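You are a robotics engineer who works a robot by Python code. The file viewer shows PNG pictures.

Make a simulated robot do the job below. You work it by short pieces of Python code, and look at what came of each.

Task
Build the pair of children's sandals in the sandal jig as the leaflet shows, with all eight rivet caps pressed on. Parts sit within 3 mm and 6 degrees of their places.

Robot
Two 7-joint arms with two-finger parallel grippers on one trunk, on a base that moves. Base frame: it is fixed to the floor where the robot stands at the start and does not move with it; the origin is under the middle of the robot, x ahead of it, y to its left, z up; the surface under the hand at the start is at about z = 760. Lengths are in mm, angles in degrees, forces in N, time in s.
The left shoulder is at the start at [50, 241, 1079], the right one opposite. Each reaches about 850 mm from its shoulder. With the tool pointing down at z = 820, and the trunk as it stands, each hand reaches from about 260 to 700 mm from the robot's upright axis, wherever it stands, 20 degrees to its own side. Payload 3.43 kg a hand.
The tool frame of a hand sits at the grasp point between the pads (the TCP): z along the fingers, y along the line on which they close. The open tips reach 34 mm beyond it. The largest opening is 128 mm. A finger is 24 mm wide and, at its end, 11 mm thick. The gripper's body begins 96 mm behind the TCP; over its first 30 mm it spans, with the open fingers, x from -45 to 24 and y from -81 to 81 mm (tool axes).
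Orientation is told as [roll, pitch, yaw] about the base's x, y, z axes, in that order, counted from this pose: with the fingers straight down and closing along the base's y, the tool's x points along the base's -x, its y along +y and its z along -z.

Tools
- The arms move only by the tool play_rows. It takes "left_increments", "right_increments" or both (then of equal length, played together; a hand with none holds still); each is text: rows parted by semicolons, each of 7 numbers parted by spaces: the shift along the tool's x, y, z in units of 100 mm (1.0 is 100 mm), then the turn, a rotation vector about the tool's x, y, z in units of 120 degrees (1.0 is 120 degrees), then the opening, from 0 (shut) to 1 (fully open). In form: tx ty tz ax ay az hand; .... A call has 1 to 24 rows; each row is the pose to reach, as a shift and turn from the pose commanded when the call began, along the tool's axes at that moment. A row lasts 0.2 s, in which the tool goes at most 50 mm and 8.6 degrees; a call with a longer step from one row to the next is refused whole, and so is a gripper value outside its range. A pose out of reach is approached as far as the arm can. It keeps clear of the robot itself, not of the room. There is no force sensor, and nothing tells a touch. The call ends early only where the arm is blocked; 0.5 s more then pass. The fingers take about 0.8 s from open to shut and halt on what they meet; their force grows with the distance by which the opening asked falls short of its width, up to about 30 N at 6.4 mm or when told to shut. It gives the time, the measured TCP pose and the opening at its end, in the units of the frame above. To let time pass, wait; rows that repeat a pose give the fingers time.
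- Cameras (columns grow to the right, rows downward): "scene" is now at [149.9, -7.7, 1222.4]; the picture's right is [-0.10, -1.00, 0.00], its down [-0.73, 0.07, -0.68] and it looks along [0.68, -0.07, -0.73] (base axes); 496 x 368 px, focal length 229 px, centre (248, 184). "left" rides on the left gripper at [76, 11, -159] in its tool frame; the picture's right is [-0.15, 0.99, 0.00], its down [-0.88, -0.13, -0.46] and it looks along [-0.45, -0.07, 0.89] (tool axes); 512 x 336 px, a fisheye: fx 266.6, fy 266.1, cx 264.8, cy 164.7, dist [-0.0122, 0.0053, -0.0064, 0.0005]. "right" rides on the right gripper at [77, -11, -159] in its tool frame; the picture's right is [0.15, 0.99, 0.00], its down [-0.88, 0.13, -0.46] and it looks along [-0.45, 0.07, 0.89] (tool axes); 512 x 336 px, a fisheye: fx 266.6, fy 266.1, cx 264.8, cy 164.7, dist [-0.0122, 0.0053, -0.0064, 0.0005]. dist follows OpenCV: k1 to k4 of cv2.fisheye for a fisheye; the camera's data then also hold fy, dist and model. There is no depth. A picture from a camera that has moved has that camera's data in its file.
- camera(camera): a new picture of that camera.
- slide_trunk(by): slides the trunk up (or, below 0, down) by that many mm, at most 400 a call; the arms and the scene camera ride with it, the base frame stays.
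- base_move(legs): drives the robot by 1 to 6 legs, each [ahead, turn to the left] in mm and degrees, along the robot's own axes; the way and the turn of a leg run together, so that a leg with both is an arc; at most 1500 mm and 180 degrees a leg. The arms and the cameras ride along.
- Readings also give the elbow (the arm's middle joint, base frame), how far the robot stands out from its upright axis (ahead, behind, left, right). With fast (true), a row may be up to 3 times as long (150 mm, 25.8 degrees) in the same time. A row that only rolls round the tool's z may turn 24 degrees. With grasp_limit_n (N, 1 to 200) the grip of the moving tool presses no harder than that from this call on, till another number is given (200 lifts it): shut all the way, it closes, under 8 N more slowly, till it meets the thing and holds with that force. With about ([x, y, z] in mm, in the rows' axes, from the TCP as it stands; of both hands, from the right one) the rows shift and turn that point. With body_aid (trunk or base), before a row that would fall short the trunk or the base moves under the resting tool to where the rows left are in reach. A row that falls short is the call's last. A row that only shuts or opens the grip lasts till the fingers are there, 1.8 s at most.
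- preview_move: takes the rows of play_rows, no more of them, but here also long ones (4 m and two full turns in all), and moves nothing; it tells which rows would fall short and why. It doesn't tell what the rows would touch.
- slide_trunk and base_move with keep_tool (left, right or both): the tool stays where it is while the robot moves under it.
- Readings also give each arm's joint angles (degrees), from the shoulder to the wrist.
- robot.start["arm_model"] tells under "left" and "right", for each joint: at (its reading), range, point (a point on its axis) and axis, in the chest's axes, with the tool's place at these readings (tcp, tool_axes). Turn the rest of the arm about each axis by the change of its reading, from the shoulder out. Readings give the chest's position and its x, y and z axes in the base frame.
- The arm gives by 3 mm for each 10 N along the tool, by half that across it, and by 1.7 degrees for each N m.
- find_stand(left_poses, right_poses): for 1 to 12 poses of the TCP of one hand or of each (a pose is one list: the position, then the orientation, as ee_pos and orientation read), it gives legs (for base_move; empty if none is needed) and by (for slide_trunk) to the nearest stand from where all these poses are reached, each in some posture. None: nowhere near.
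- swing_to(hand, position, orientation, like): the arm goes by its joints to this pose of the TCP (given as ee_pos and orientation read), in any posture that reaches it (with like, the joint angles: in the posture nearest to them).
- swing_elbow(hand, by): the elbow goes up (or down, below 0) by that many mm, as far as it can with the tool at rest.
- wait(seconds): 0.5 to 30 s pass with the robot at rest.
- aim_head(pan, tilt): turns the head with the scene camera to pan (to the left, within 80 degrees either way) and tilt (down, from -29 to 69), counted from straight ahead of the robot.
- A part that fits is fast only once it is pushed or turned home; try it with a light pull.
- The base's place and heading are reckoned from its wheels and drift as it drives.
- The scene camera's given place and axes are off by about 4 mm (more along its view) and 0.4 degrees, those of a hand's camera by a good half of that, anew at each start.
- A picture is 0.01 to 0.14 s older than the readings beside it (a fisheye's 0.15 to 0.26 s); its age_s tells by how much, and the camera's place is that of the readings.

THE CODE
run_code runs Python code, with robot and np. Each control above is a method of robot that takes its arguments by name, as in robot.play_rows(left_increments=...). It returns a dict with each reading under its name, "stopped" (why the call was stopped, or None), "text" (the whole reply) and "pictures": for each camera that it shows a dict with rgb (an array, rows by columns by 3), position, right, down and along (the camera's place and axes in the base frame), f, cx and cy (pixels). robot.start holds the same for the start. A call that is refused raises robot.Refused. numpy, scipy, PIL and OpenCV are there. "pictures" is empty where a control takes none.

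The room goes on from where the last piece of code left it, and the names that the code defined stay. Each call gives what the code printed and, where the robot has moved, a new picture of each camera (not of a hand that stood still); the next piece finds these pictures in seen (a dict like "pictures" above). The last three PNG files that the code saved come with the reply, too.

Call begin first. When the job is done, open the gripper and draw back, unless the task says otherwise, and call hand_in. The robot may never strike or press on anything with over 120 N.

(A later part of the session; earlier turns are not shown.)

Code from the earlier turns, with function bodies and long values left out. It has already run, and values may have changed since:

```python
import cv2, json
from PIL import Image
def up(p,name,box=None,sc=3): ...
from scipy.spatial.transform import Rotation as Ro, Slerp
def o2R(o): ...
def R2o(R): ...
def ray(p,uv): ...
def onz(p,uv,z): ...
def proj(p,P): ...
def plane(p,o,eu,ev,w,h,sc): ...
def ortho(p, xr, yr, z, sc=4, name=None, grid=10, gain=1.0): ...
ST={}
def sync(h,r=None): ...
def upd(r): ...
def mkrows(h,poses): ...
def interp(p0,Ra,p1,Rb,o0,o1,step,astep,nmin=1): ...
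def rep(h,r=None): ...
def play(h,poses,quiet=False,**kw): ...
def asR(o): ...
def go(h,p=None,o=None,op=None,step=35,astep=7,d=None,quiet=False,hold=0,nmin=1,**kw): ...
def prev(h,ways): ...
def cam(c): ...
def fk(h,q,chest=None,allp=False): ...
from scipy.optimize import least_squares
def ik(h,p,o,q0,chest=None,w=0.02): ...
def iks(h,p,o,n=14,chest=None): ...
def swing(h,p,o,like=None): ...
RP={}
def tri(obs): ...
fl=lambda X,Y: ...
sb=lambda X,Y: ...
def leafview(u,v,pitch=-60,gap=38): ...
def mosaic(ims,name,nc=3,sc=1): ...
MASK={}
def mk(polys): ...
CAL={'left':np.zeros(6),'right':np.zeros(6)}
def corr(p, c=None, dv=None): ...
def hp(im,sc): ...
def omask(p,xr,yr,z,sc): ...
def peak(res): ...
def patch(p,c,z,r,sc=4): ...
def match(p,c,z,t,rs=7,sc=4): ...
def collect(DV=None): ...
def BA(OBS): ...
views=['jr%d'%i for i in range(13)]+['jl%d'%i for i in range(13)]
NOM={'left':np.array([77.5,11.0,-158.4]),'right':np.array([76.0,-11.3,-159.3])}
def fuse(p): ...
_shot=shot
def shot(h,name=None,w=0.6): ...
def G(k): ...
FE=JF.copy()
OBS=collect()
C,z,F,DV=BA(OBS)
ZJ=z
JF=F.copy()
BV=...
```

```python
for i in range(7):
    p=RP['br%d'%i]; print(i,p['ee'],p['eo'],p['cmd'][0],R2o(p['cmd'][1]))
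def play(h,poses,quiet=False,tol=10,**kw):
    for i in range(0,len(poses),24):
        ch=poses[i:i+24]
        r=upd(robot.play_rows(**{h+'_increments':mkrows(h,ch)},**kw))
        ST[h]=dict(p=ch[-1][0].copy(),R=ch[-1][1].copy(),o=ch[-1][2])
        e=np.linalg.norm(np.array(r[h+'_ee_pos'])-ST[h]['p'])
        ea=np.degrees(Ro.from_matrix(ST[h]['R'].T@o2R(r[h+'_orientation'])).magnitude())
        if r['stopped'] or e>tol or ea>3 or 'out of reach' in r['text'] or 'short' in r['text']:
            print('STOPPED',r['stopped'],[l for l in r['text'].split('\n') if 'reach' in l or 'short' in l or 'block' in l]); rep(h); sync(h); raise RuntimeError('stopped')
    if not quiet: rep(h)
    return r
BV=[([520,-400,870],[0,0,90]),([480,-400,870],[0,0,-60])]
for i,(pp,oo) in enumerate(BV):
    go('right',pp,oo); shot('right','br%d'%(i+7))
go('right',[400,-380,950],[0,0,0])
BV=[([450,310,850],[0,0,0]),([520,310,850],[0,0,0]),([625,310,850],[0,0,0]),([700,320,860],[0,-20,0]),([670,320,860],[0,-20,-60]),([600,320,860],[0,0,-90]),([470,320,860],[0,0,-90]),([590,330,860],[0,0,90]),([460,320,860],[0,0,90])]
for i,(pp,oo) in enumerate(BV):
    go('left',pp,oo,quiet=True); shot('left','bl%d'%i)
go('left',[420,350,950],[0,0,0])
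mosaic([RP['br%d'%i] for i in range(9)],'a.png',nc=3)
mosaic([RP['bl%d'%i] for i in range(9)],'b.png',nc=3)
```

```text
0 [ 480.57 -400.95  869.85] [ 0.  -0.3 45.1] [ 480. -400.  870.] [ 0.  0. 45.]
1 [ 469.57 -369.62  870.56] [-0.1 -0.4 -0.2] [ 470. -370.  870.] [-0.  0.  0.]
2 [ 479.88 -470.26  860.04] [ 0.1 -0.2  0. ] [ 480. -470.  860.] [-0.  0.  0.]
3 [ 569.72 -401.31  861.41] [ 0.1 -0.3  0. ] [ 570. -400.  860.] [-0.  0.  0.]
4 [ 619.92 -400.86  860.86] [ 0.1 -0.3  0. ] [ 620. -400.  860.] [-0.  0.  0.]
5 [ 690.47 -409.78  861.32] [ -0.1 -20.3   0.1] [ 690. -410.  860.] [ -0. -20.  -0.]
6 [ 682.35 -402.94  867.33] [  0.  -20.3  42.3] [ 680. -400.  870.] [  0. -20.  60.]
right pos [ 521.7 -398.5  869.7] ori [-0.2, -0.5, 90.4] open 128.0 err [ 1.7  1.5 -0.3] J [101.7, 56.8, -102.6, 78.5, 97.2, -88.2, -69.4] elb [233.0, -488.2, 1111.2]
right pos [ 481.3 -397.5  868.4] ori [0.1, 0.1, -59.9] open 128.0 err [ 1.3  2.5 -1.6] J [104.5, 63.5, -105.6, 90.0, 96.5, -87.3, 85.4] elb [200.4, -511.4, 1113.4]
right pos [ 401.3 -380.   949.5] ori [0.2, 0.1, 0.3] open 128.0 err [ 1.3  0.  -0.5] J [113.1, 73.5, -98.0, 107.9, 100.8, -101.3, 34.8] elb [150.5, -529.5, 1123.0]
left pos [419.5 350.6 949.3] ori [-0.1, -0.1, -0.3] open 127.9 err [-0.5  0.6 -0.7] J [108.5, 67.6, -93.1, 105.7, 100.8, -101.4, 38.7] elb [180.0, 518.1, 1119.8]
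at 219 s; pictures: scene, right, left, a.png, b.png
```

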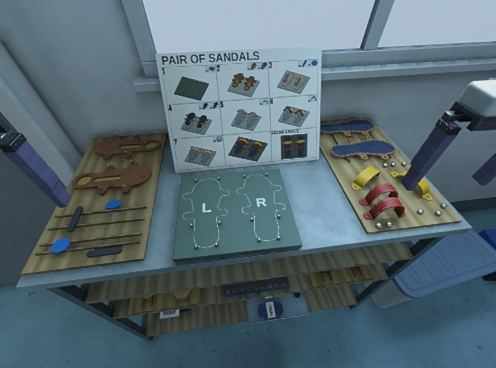

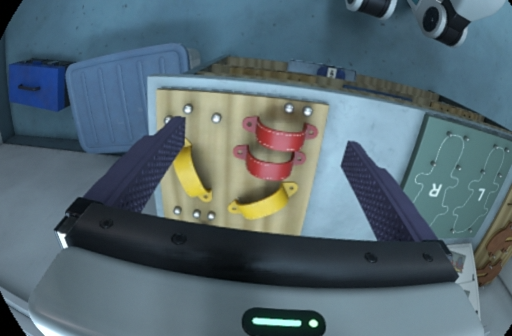

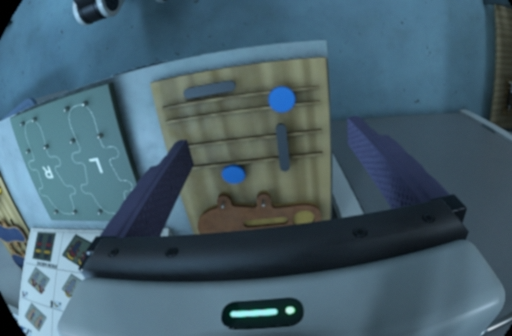

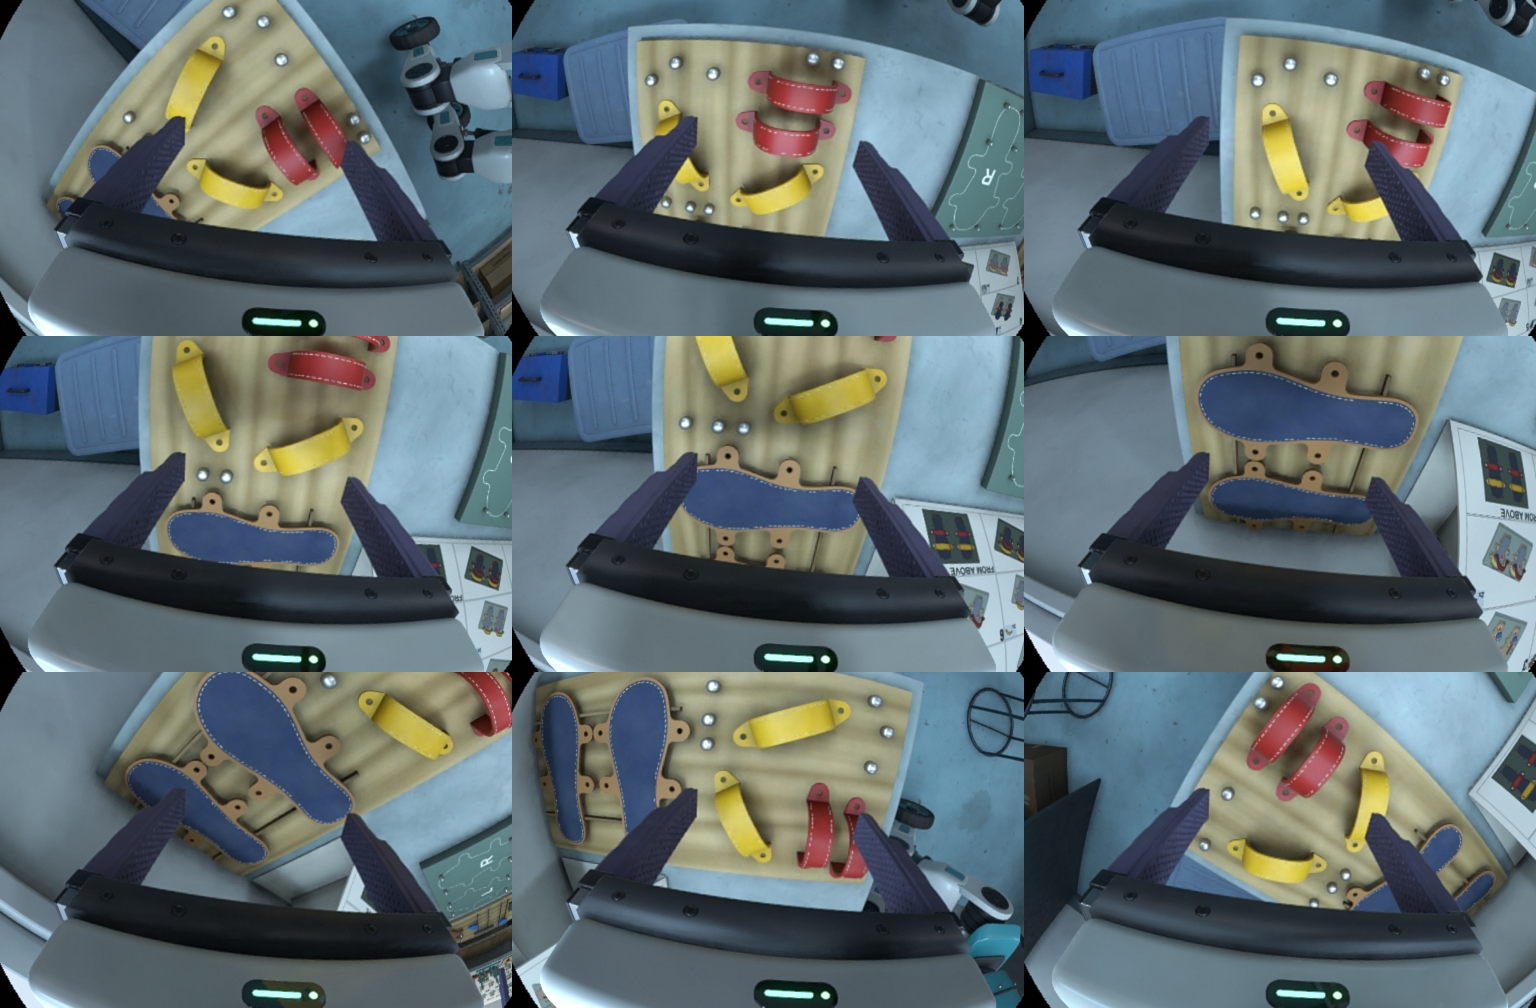

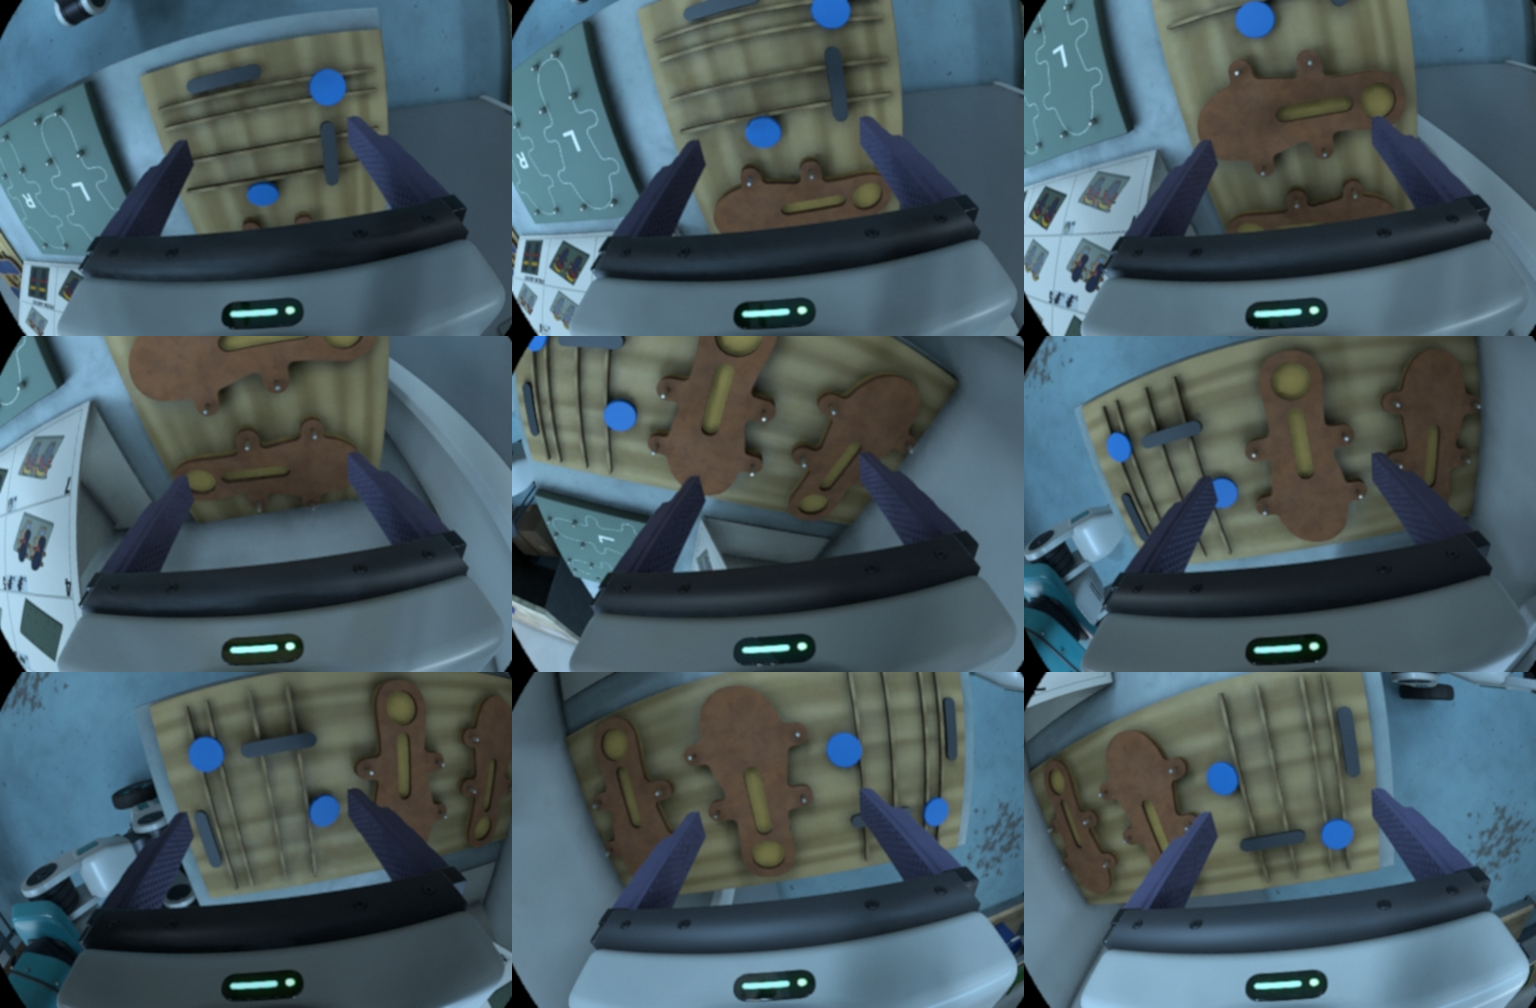

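```python
def opatch(p,c,z,rx,ry=None,sc=3):
    ry=ry or rx
    a=([c[0]+rx,c[1]+ry,z],[0,-1,0],[-1,0,0],2*ry+1e-6,2*rx+1e-6,sc)
    return plane(p,*a),(plane(dict(p,rgb=MASK[p['hand']]),*a)>250 if 'hand' in p else None)
def sweep(keys,c,r,zs,ry=None,chan=None,verbose=True):
    ps=[G(k) if isinstance(k,str) else k for k in keys]; zm=np.mean(zs)
    ps=[p for p in ps if opatch(p,c,zm,r+3,(ry or r)+3,1)[1].all()]
    S=[]
    for z in zs:
        V=[]
        for p in ps:
            im=opatch(p,c,z,r,ry,2)[0].astype(np.float32)
            g=im.mean(2) if chan is None else chan(im)
            g=cv2.GaussianBlur(g,(0,0),1.2); g=g-cv2.GaussianBlur(g,(0,0),8); g-=g.mean(); V.append(g.ravel()/np.linalg.norm(g))
        V=np.array(V); Cm=V@V.T; n_=len(V); S.append((Cm.sum()-n_)/max(1,n_*(n_-1)))
    S=np.array(S); i=S.argmax()
    if verbose: print(c,'z',zs[i],'score %.2f'%S[i],'n',len(ps))
    return zs[i]
BLk=['bl%d'%i for i in range(9)]; BRk=['br%d'%i for i in range(9)]
ortho(G('bl5'),(380,830),(180,440),774,sc=2.6,name='a.png',grid=20,gain=1.4)
ortho(G('bl0'),(360,560),(180,440),774,sc=4,name='b.png',grid=20,gain=1.4)
ortho(G('br7'),(380,850),(-560,-280),768,sc=2.6,name='c.png',grid=20,gain=1.1)
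```

```text
at 219 s; pictures: a.png, b.png, c.png
```

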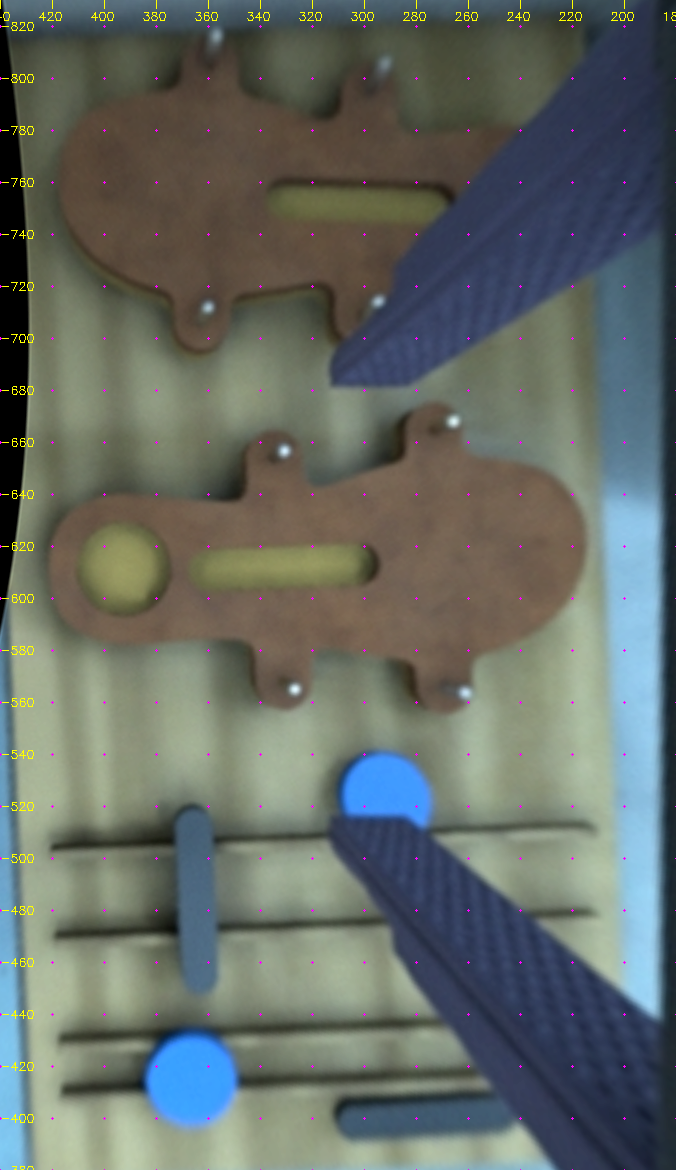

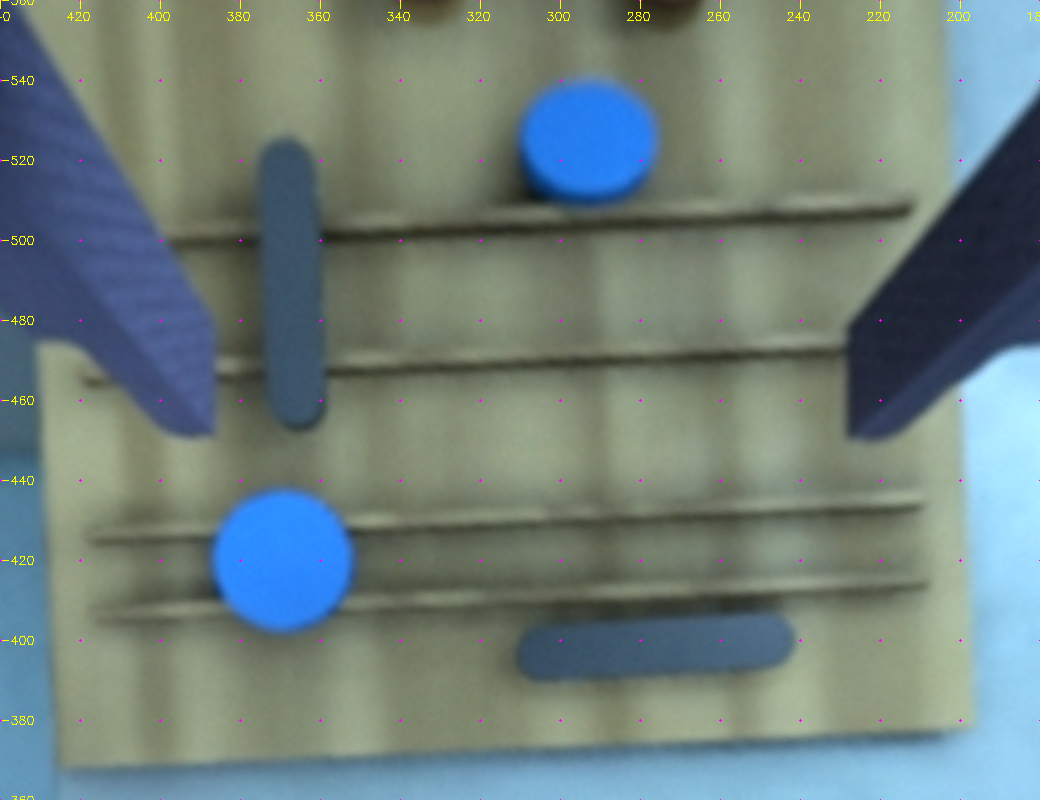

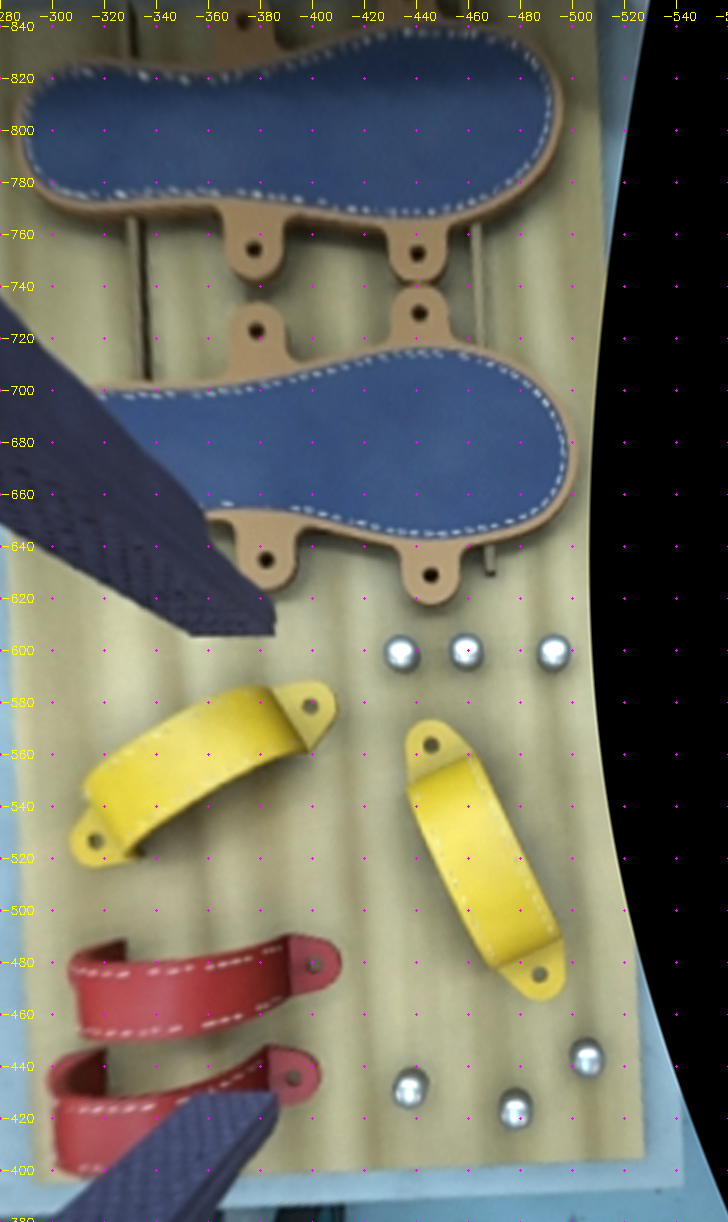

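```python
zs=np.arange(755,800,0.25)
print('left board'); 
for c in [(450,300),(545,370),(490,240),(690,400),(560,230)]: sweep(BLk,c,9,zs,ry=20)
print('rails'); 
for c in [(473,290),(505,240),(432,280)]: sweep(BLk,c,6,zs,ry=15)
print('pads'); blue=lambda im:im[...,2]-im[...,0]
for c in [(420,368),(524,292)]: sweep(BLk,c,22,zs,chan=blue)
print('shanks')
for c in [(520,367),(452,364),(397,304),(399,247)]: sweep(BLk,c,11,zs,chan=blue)
print('outsole'); red=lambda im:(im[...,0]-im[...,1])/(im.sum(2)+30)*300
for c in [(612,392),(613,330),(620,222),(565,332),(660,335),(563,270),(752,300),(757,410)]: sweep(BLk,c,14,zs,chan=red)
print('right board')
for c in [(420,-400),(520,-410),(600,-340),(560,-500)]: sweep(BRk,c,9,zs,ry=15)
print('holes')
for c in [(635,-382),(629,-445),(723,-378),(730,-441),(754,-377),(752,-440),(578,-399),(527,-316),(563,-446),(475,-487),(479,-400),(435,-392)]: sweep(BRk,c,6,zs)
print('insole top')
for c in [(645,-440),(660,-490),(700,-350),(770,-440)]: sweep(BRk,c,8,zs)
print('caps')
for c in [(599,-434),(599,-459),(599,-492),(432,-437),(423,-478),(443,-506)]: sweep(BRk,c,10,zs)
```

```text
left board
(450, 300) z 769.5 score 0.94 n 6
(545, 370) z 770.25 score 0.92 n 5
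(490, 240) z 769.0 score 0.92 n 4
(690, 400) z 768.75 score 0.95 n 3
(560, 230) z 771.0 score 0.79 n 4
rails
(473, 290) z 767.75 score 0.33 n 6
(505, 240) z 777.75 score 0.50 n 6
(432, 280) z 777.0 score 0.38 n 6
pads
(420, 368) z 779.75 score 0.96 n 3
(524, 292) z 777.0 score 0.84 n 5
shanks
(520, 367) z 780.25 score 0.95 n 5
(452, 364) z 780.0 score 0.95 n 5
(397, 304) z 773.5 score 0.93 n 5
(399, 247) z 774.25 score 0.95 n 5
outsole
(612, 392) z 778.25 score 0.80 n 3
(613, 330) z 778.0 score 0.83 n 6
(620, 222) z 779.0 score 0.74 n 3
(565, 332) z 778.5 score 0.55 n 5
(660, 335) z 778.5 score 0.53 n 6
(563, 270) z 778.5 score 0.55 n 6
(752, 300) z 780.5 score 0.88 n 4
(757, 410) z 778.25 score 0.82 n 4
right board
(420, -400) z 767.75 score 0.80 n 4
(520, -410) z 768.5 score 0.93 n 6
(600, -340) z 769.5 score 0.93 n 2
(560, -500) z 771.0 score 0.96 n 3
holes
(635, -382) z 780.75 score 0.94 n 5
(629, -445) z 780.25 score 0.92 n 6
(723, -378) z 777.25 score 0.90 n 4
(730, -441) z 781.0 score 0.91 n 4
(754, -377) z 777.5 score 0.91 n 3
(752, -440) z 777.25 score 0.84 n 3
(578, -399) z 772.25 score 0.89 n 7
(527, -316) z 772.5 score 0.89 n 7
(563, -446) z 771.75 score 0.92 n 6
(475, -487) z 773.0 score 0.92 n 5
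(479, -400) z 774.5 score 0.72 n 5
(435, -392) z 771.75 score 0.80 n 4
insole top
(645, -440) z 779.75 score 0.74 n 6
(660, -490) z 781.75 score 0.77 n 3
(700, -350) z 777.5 score 0.79 n 4
(770, -440) z 798.25 score 0.81 n 2
caps
(599, -434) z 776.25 score 0.89 n 4
(599, -459) z 776.5 score 0.89 n 4
(599, -492) z 777.25 score 0.94 n 2
(432, -437) z 774.75 score 0.87 n 4
(423, -478) z 775.25 score 0.92 n 3
(443, -506) z 775.0 score 0.92 n 3
at 219 s; pictures: none, as the robot has not moved
```

```python
V=[([500,320,840],[0,-55,0]),([570,310,840],[0,-55,0]),([660,310,840],[0,-55,0]),([520,310,840],[0,-55,60]),([430,300,840],[0,-55,70])]
print(prev('left',V)['text'][:0])
go('left',[480,330,900],[0,-40,0],quiet=True)
for i,(pp,oo) in enumerate(V):
    go('left',pp,oo); shot('left','ol%d'%i)
go('left',[430,330,900],[0,-30,40],quiet=True)
def flip(p,g=1.4): return np.clip(p['rgb'][230::-1,::-1].astype(float)*g,0,255).astype(np.uint8)
mosaic([flip(RP['ol%d'%i])[:,60:450] for i in (0,1)],'a.png',nc=1,sc=3.3)
mosaic([flip(RP['ol%d'%i])[:,60:450] for i in (2,3)],'b.png',nc=1,sc=3.3)
mosaic([flip(RP['ol%d'%i])[:,60:450] for i in (4,)],'c.png',nc=1,sc=3.3)
```

```text
every row is in reach

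left pos [499.6 319.5 838.9] ori [-0.2, -55.0, -0.1] open 127.9 err [-0.4 -0.5 -1.1] J [81.2, 79.4, -104.9, 131.2, 14.6, -51.6, 83.6] elb [124.8, 542.8, 1066.8]
left pos [570.6 309.6 840.6] ori [-0.2, -55.0, -0.1] open 127.9 err [ 0.6 -0.4  0.6] J [85.9, 68.1, -105.7, 117.6, 21.9, -49.0, 81.2] elb [182.0, 523.0, 1061.0]
left pos [660.7 310.  840. ] ori [-0.2, -55.0, 0.0] open 127.9 err [0.7 0.  0. ] J [86.2, 55.8, -104.2, 96.5, 30.2, -40.9, 74.7] elb [240.1, 487.9, 1064.6]
left pos [519.8 308.5 839.8] ori [-0.3, -55.1, 60.3] open 127.9 err [-0.2 -1.5 -0.2] J [80.3, 37.1, -97.4, 105.8, 35.2, -114.6, 124.5] elb [306.2, 413.5, 1033.8]
left pos [429.2 300.1 839.9] ori [-0.7, -55.1, 70.3] open 127.9 err [-0.8  0.1 -0.1] J [96.1, 31.4, -118.9, 117.1, 60.5, -115.5, 155.9] elb [327.1, 388.1, 1107.6]
at 231 s; pictures: scene, left, a.png, b.png, c.png
```

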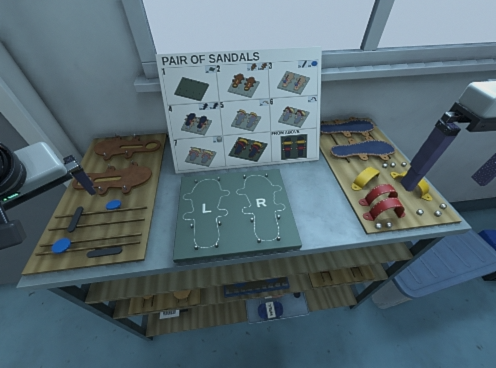

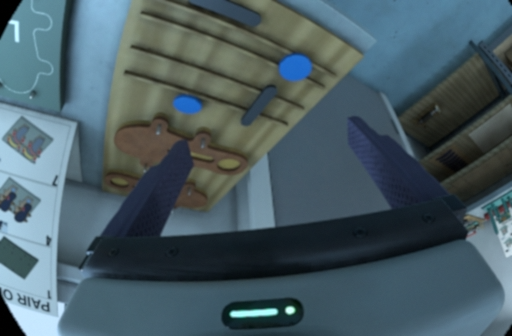

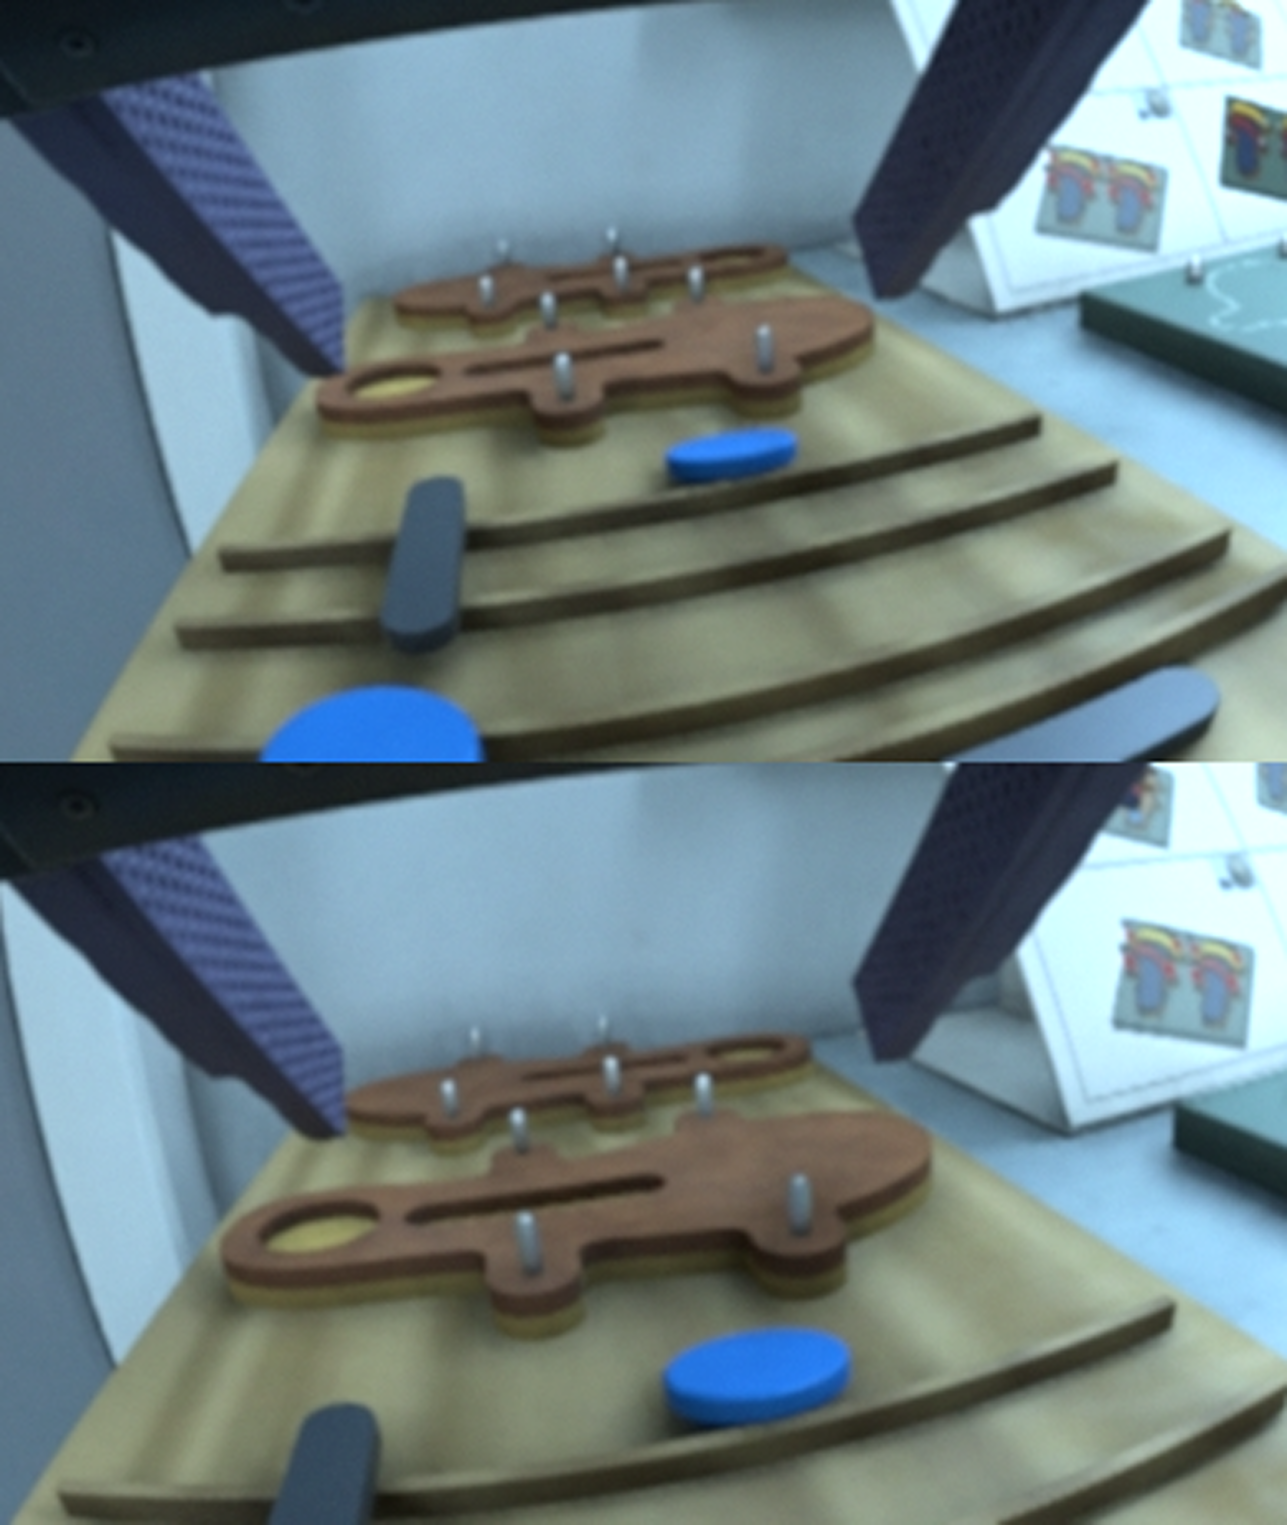

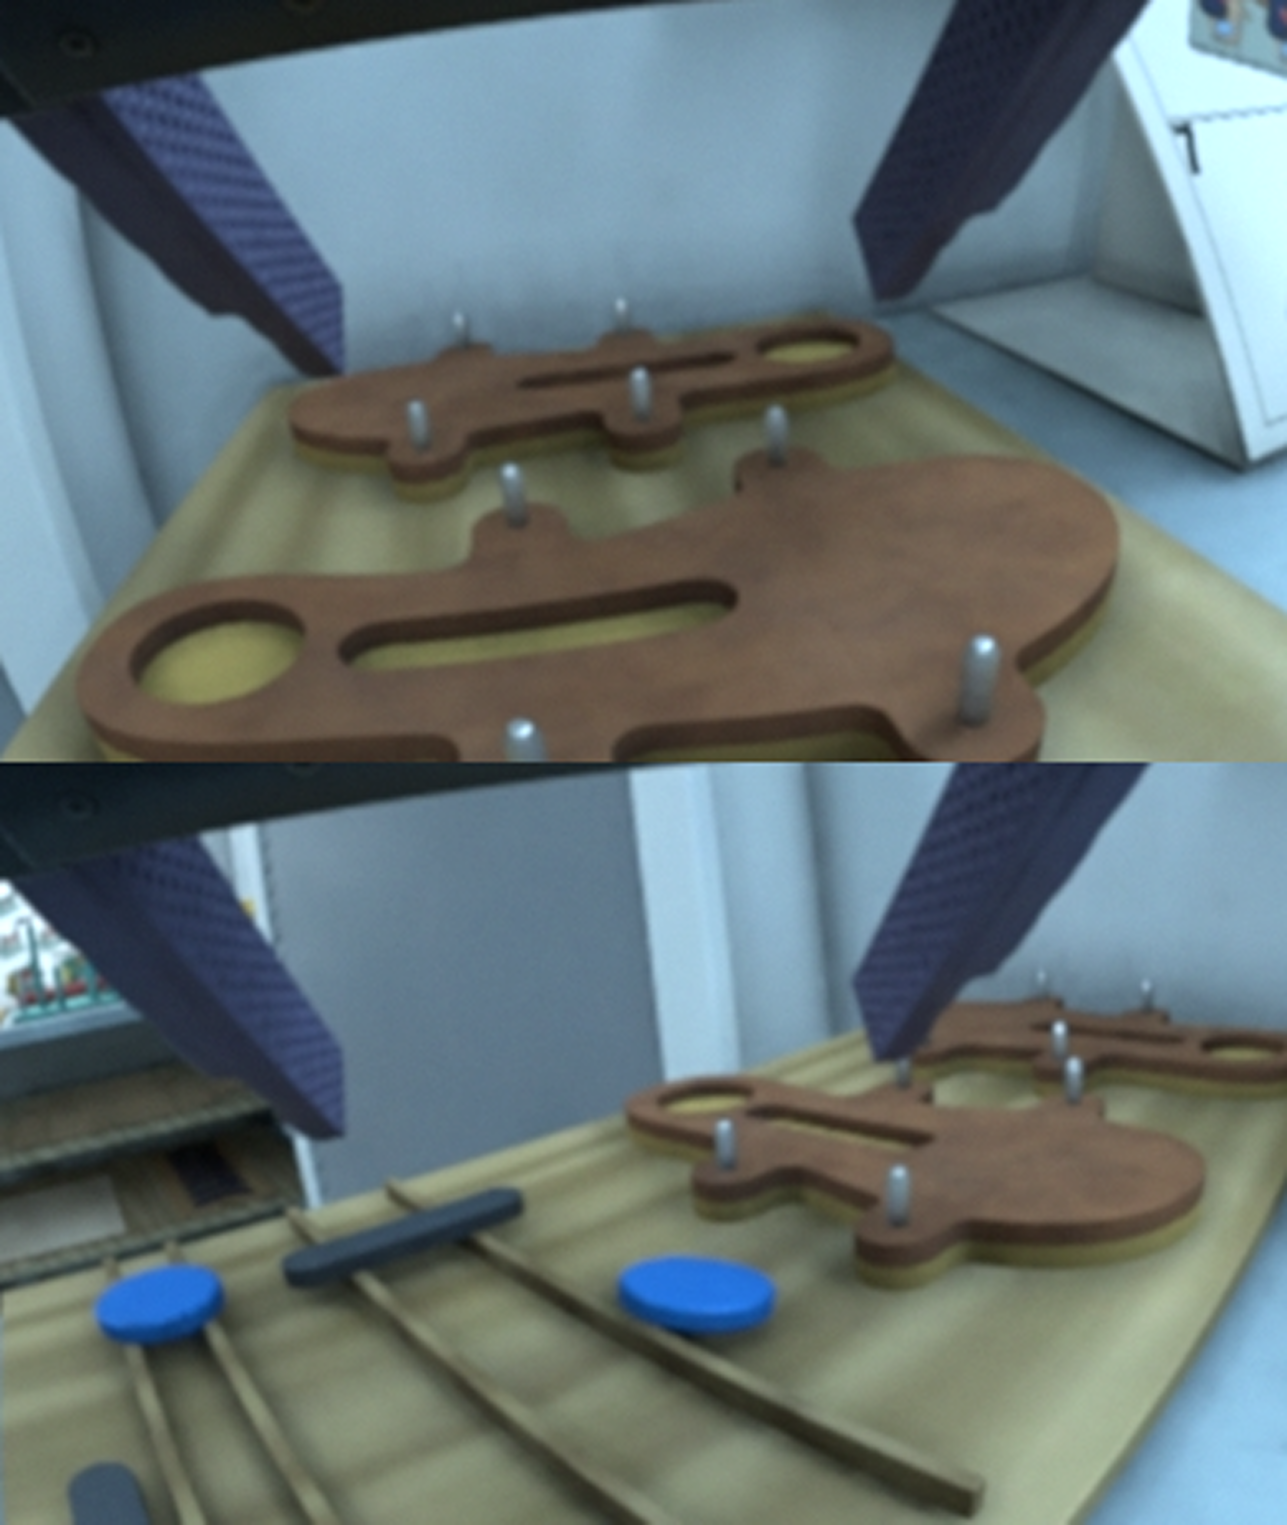

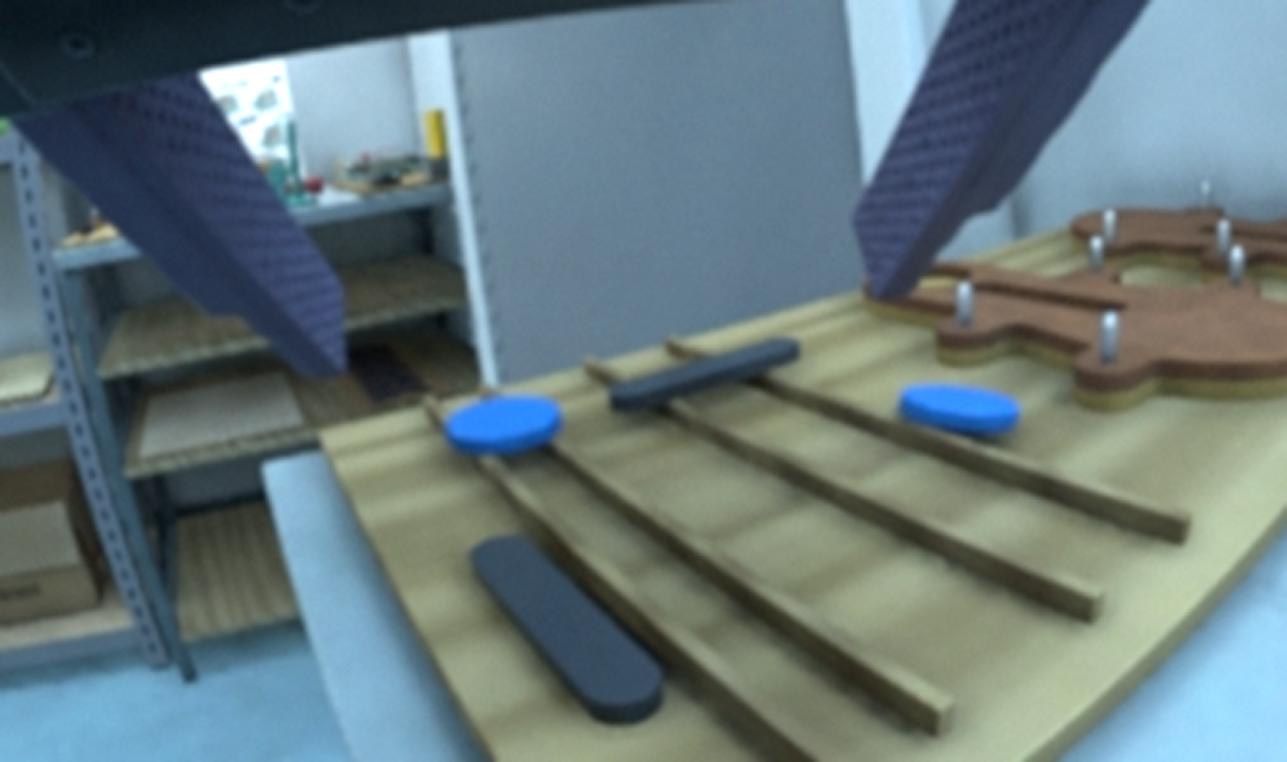

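```python
go('left',[420,350,930],[0,0,0],quiet=True)
def blend(ps,xr,yr,z,sc=4,maxang=38):
    acc=0;W=0
    for p in ps:
        im=ortho(p,xr,yr,z,sc).astype(np.float32); m=omask(p,xr,yr,z,sc).astype(np.uint8)
        d=np.clip(cv2.distanceTransform(np.pad(m,1,constant_values=1),cv2.DIST_L2,3)[1:-1,1:-1]/(8*sc),0,1)
        u,v=np.meshgrid(np.arange(im.shape[1]),np.arange(im.shape[0])); X=xr[1]-v/sc; Y=yr[1]-u/sc
        r=np.hypot(X-p['position'][0],Y-p['position'][1]); hh=p['position'][2]-z
        w=d*(200/np.hypot(r,hh))**4*np.exp(-(np.degrees(np.arctan2(r,hh))/maxang)**4)*(1 if p['hand']=='right' else 0.3)+1e-9
        acc=acc+im*w[...,None]; W=W+w
    return np.clip(acc/W[...,None],0,255).astype(np.uint8)
def annot(im,xr,yr,sc,name,grid=20,gain=1,curves=(),pts=()):
    o=np.clip(im.astype(float)*gain,0,255).astype(np.uint8).copy()
    if grid:
        for x in range(int(np.ceil(xr[0]/grid))*grid,int(xr[1])+1,grid):
            v=int((xr[1]-x)*sc); cv2.putText(o,str(x),(2,v+4),0,0.4,(255,255,0),1)
            for y in range(int(np.ceil(yr[0]/grid))*grid,int(yr[1])+1,grid): cv2.circle(o,(int((yr[1]-y)*sc),v),1,(255,0,255),-1)
        for y in range(int(np.ceil(yr[0]/grid))*grid,int(yr[1])+1,grid): cv2.putText(o,str(y),(int((yr[1]-y)*sc)-14,12),0,0.4,(255,255,0),1)
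    for c in curves:
        c=np.array(c); q=np.c_[(yr[1]-c[:,1])*sc,(xr[1]-c[:,0])*sc]
        cv2.polylines(o,[np.round(q*16).astype(np.int32)],True,(0,255,0),1,cv2.LINE_AA,4)
    for c in pts:
        cv2.drawMarker(o,(int(round((yr[1]-c[1])*sc)),int(round((xr[1]-c[0])*sc))),(255,0,0),cv2.MARKER_CROSS,9,1)
    if name: Image.fromarray(o).save(name)
    return o
JX=(360,620);JY=(-150,150)
JP=[corr(RP[v],dv=DV[i]) for i,v in enumerate(views)]
JIM=blend(JP[:13],JX,JY,ZJ,5)
annot(JIM,JX,JY,5,'a.png',gain=1.2)
im=blend([G('bl2'),G('bl5'),G('bl7'),G('bl3'),G('bl4')],(540,830),(195,440),778.5,4.5)
annot(im,(540,830),(195,440),4.5,'b.png',gain=1.6);
```

```text
at 234 s; pictures: scene, left, a.png, b.png
```

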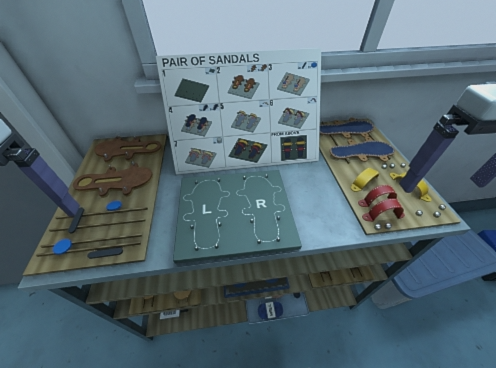

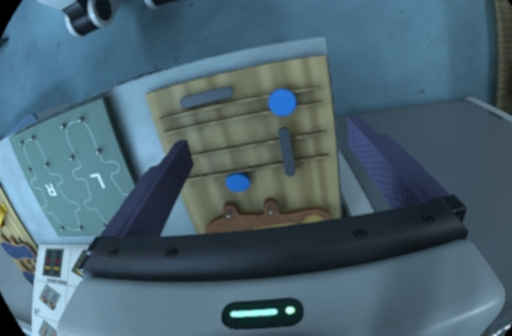

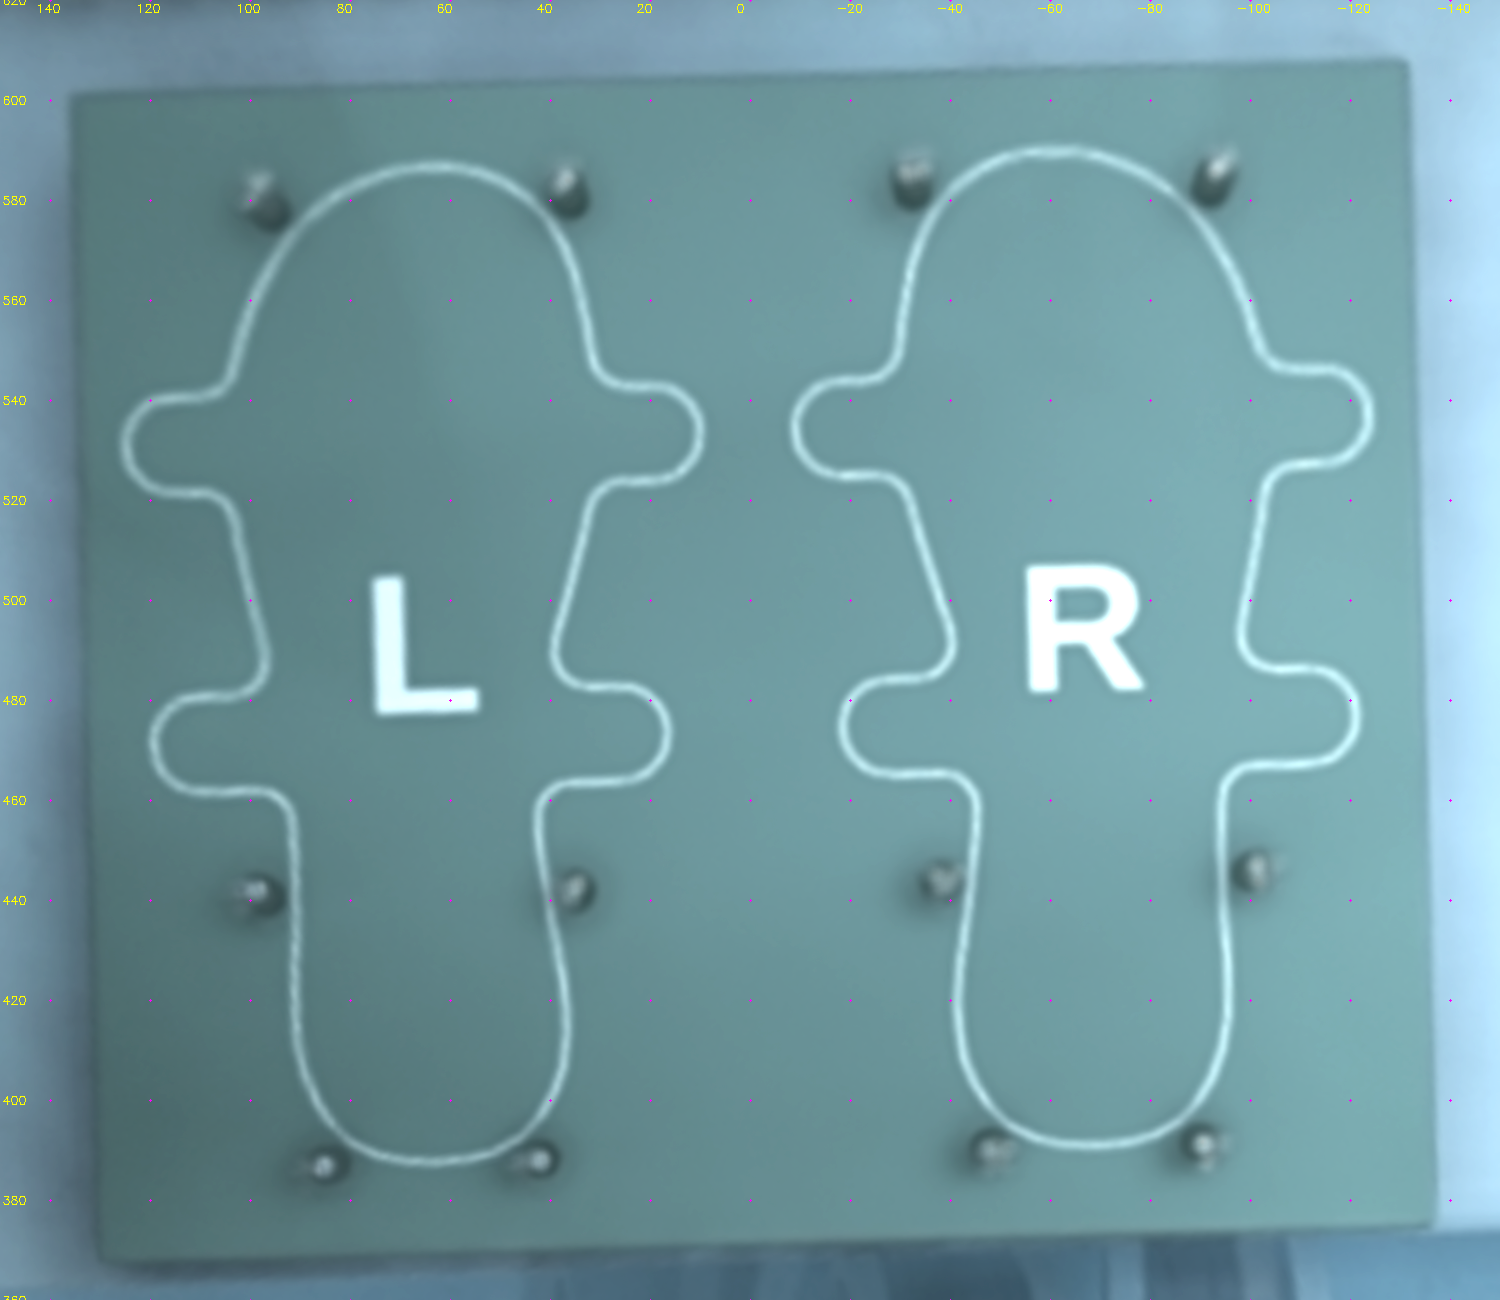

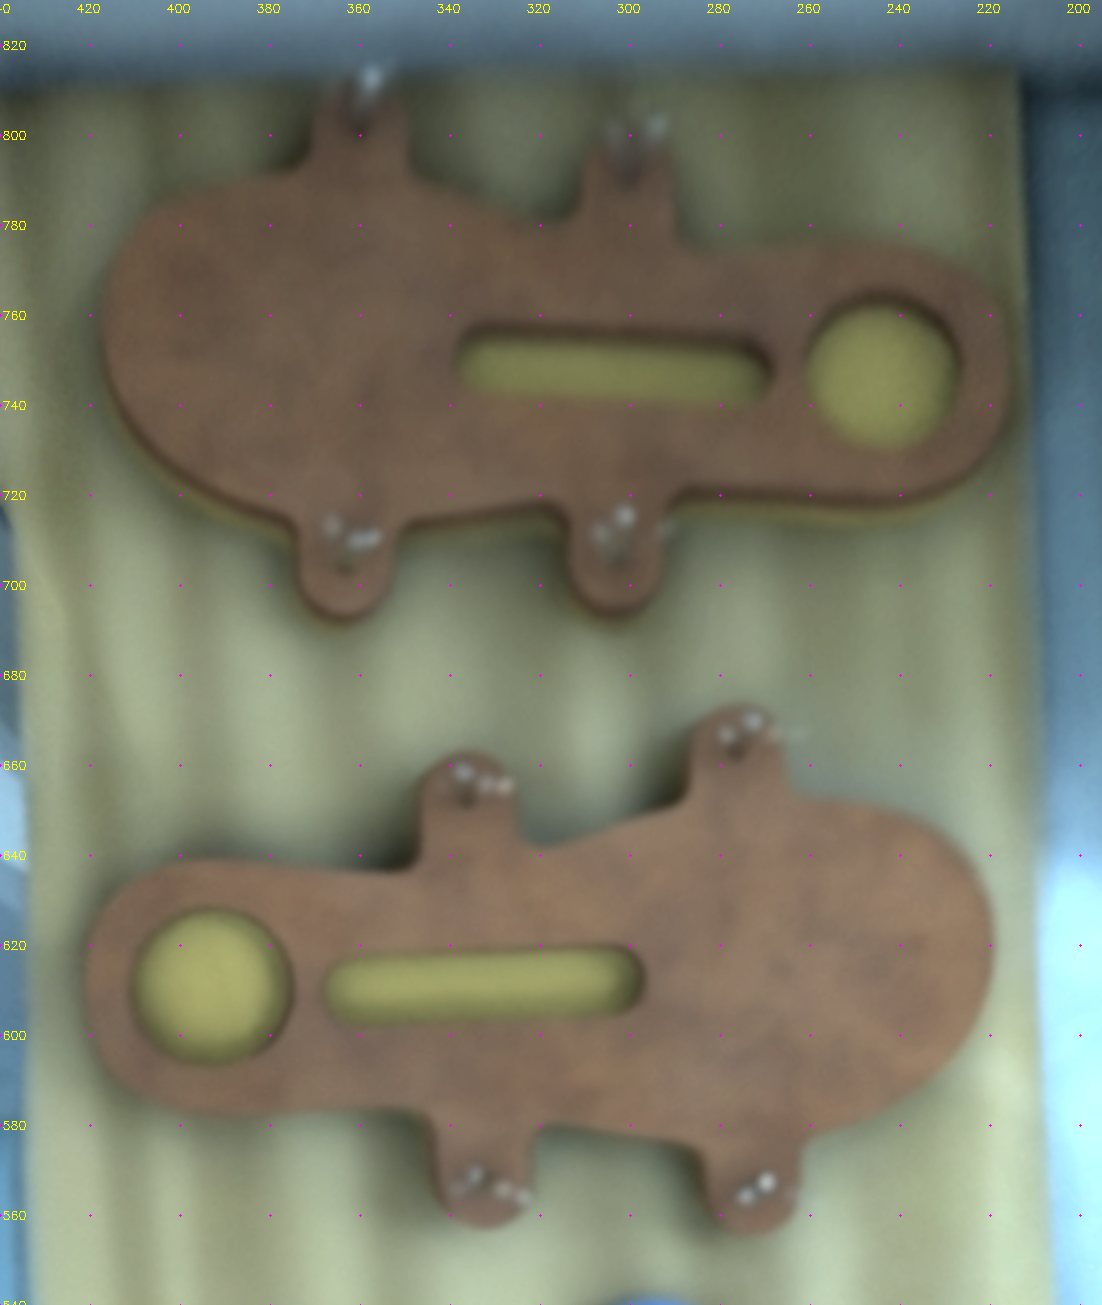

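```python
from scipy import ndimage as ndi
from scipy.spatial import cKDTree
def rot2(a): a=np.radians(a); return np.array([[np.cos(a),-np.sin(a)],[np.sin(a),np.cos(a)]])
def resamp(c,n):
    c=np.r_[c,c[:1]]; s=np.r_[0,np.cumsum(np.linalg.norm(np.diff(c,axis=0),axis=1))]; t=np.linspace(0,s[-1],n,endpoint=False)
    return np.c_[np.interp(t,s,c[:,0]),np.interp(t,s,c[:,1])]
def normals(c):
    t=np.roll(c,-1,0)-np.roll(c,1,0); t/=np.linalg.norm(t,axis=1)[:,None]; n_=np.c_[t[:,1],-t[:,0]]
    A=np.sum(c[:,0]*np.roll(c[:,1],-1)-c[:,1]*np.roll(c[:,0],-1)); return n_*np.sign(A)
g=hp(JIM,5); m=(g>0.05).astype(np.uint8)
lab,nl=ndi.label(1-m); OUT={}
for nm,seed in (('L',(560,65)),('R',(560,-65))):
    reg=ndi.binary_fill_holes(lab==lab[int((JX[1]-seed[0])*5),int((JY[1]-seed[1])*5)])
    c=max(cv2.findContours(reg.astype(np.uint8),cv2.RETR_EXTERNAL,cv2.CHAIN_APPROX_NONE)[0],key=len)[:,0].astype(float)
    c=np.c_[JX[1]-c[:,1]/5,JY[1]-c[:,0]/5]; c=resamp(ndi.gaussian_filter1d(c,5,axis=0,mode='wrap'),500)
    gg=cv2.GaussianBlur(JIM.astype(np.float32).mean(2),(0,0),1.5)
    for it in range(2):
        n_=normals(c); ss=np.linspace(-1.5,2,36); Q=c[:,None]+n_[:,None]*ss[None,:,None]
        V=ndi.map_coordinates(gg,[(JX[1]-Q[...,0])*5,(JY[1]-Q[...,1])*5],order=1)
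        c=resamp(ndi.gaussian_filter1d(c+n_*ss[V.argmax(1)][:,None],0.8,axis=0,mode='wrap'),500)
    OUT[nm]=c; print(nm,c.min(0),c.max(0))
# jig frame from mirror symmetry
def fsym(x):
    a=(OUT['L']-[490,x[0]])@rot2(x[1]); b=(OUT['R']-[490,x[0]])@rot2(x[1]); b=resamp(b*[1,-1],5000)
    return cKDTree(b).query(a)[0]
r=least_squares(fsym,[0,1.3],diff_step=1e-2,x_scale=1); print(r.x,np.sqrt(np.mean(r.fun**2)))
from scipy.optimize import minimize
r=minimize(lambda x:np.mean(fsym(x)**2),[-1,1.3],method='Nelder-Mead'); print(r.x,r.fun**.5)
JIG0=np.array([490,r.x[0],r.x[1]])
OJ={k:(OUT[k]-JIG0[:2])@rot2(JIG0[2]) for k in OUT}
def circ(P):
    A=np.c_[2*P,np.ones(len(P))]; s=np.linalg.lstsq(A,(P**2).sum(1),rcond=None)[0]; return s[:2],np.sqrt(s[2]+s[:2]@s[:2])
for k in 'LR':
    c=OJ[k]; print(k,c.min(0),c.max(0))
    for x0 in (44,-16):
        for sg in (1,-1):
            s=c[np.abs(c[:,0]-x0)<11]; ye=(s[:,1]*sg).max(); print(circ(s[s[:,1]*sg>ye-8]))
```

```text
L [387.69  10.21] [586.6  124.75]
R [ 391.02 -123.59] [589.76  -9.05]
[-0.52  1.45] 0.08092799009843822
[-0.52  1.46] 0.0808409433641583
L [-100.66    9.61] [ 98.23 124.19]
(array([ 43.99, 114.77]), np.float64(9.427674805587868))
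(array([43.97, 18.98]), np.float64(9.384862854675147))
(array([-15.93, 110.84]), np.float64(9.36758614086369))
(array([-15.9 ,  26.96]), np.float64(9.358760850455774))
R [-100.69 -124.22] [98.24 -9.65]
(array([ 43.97, -18.99]), np.float64(9.365355387631675))
(array([  44.02, -114.93]), np.float64(9.333097913727258))
(array([-15.9 , -26.97]), np.float64(9.381246822931606))
(array([ -15.89, -110.9 ]), np.float64(9.338570035061055))
at 234 s; pictures: none, as the robot has not moved
```

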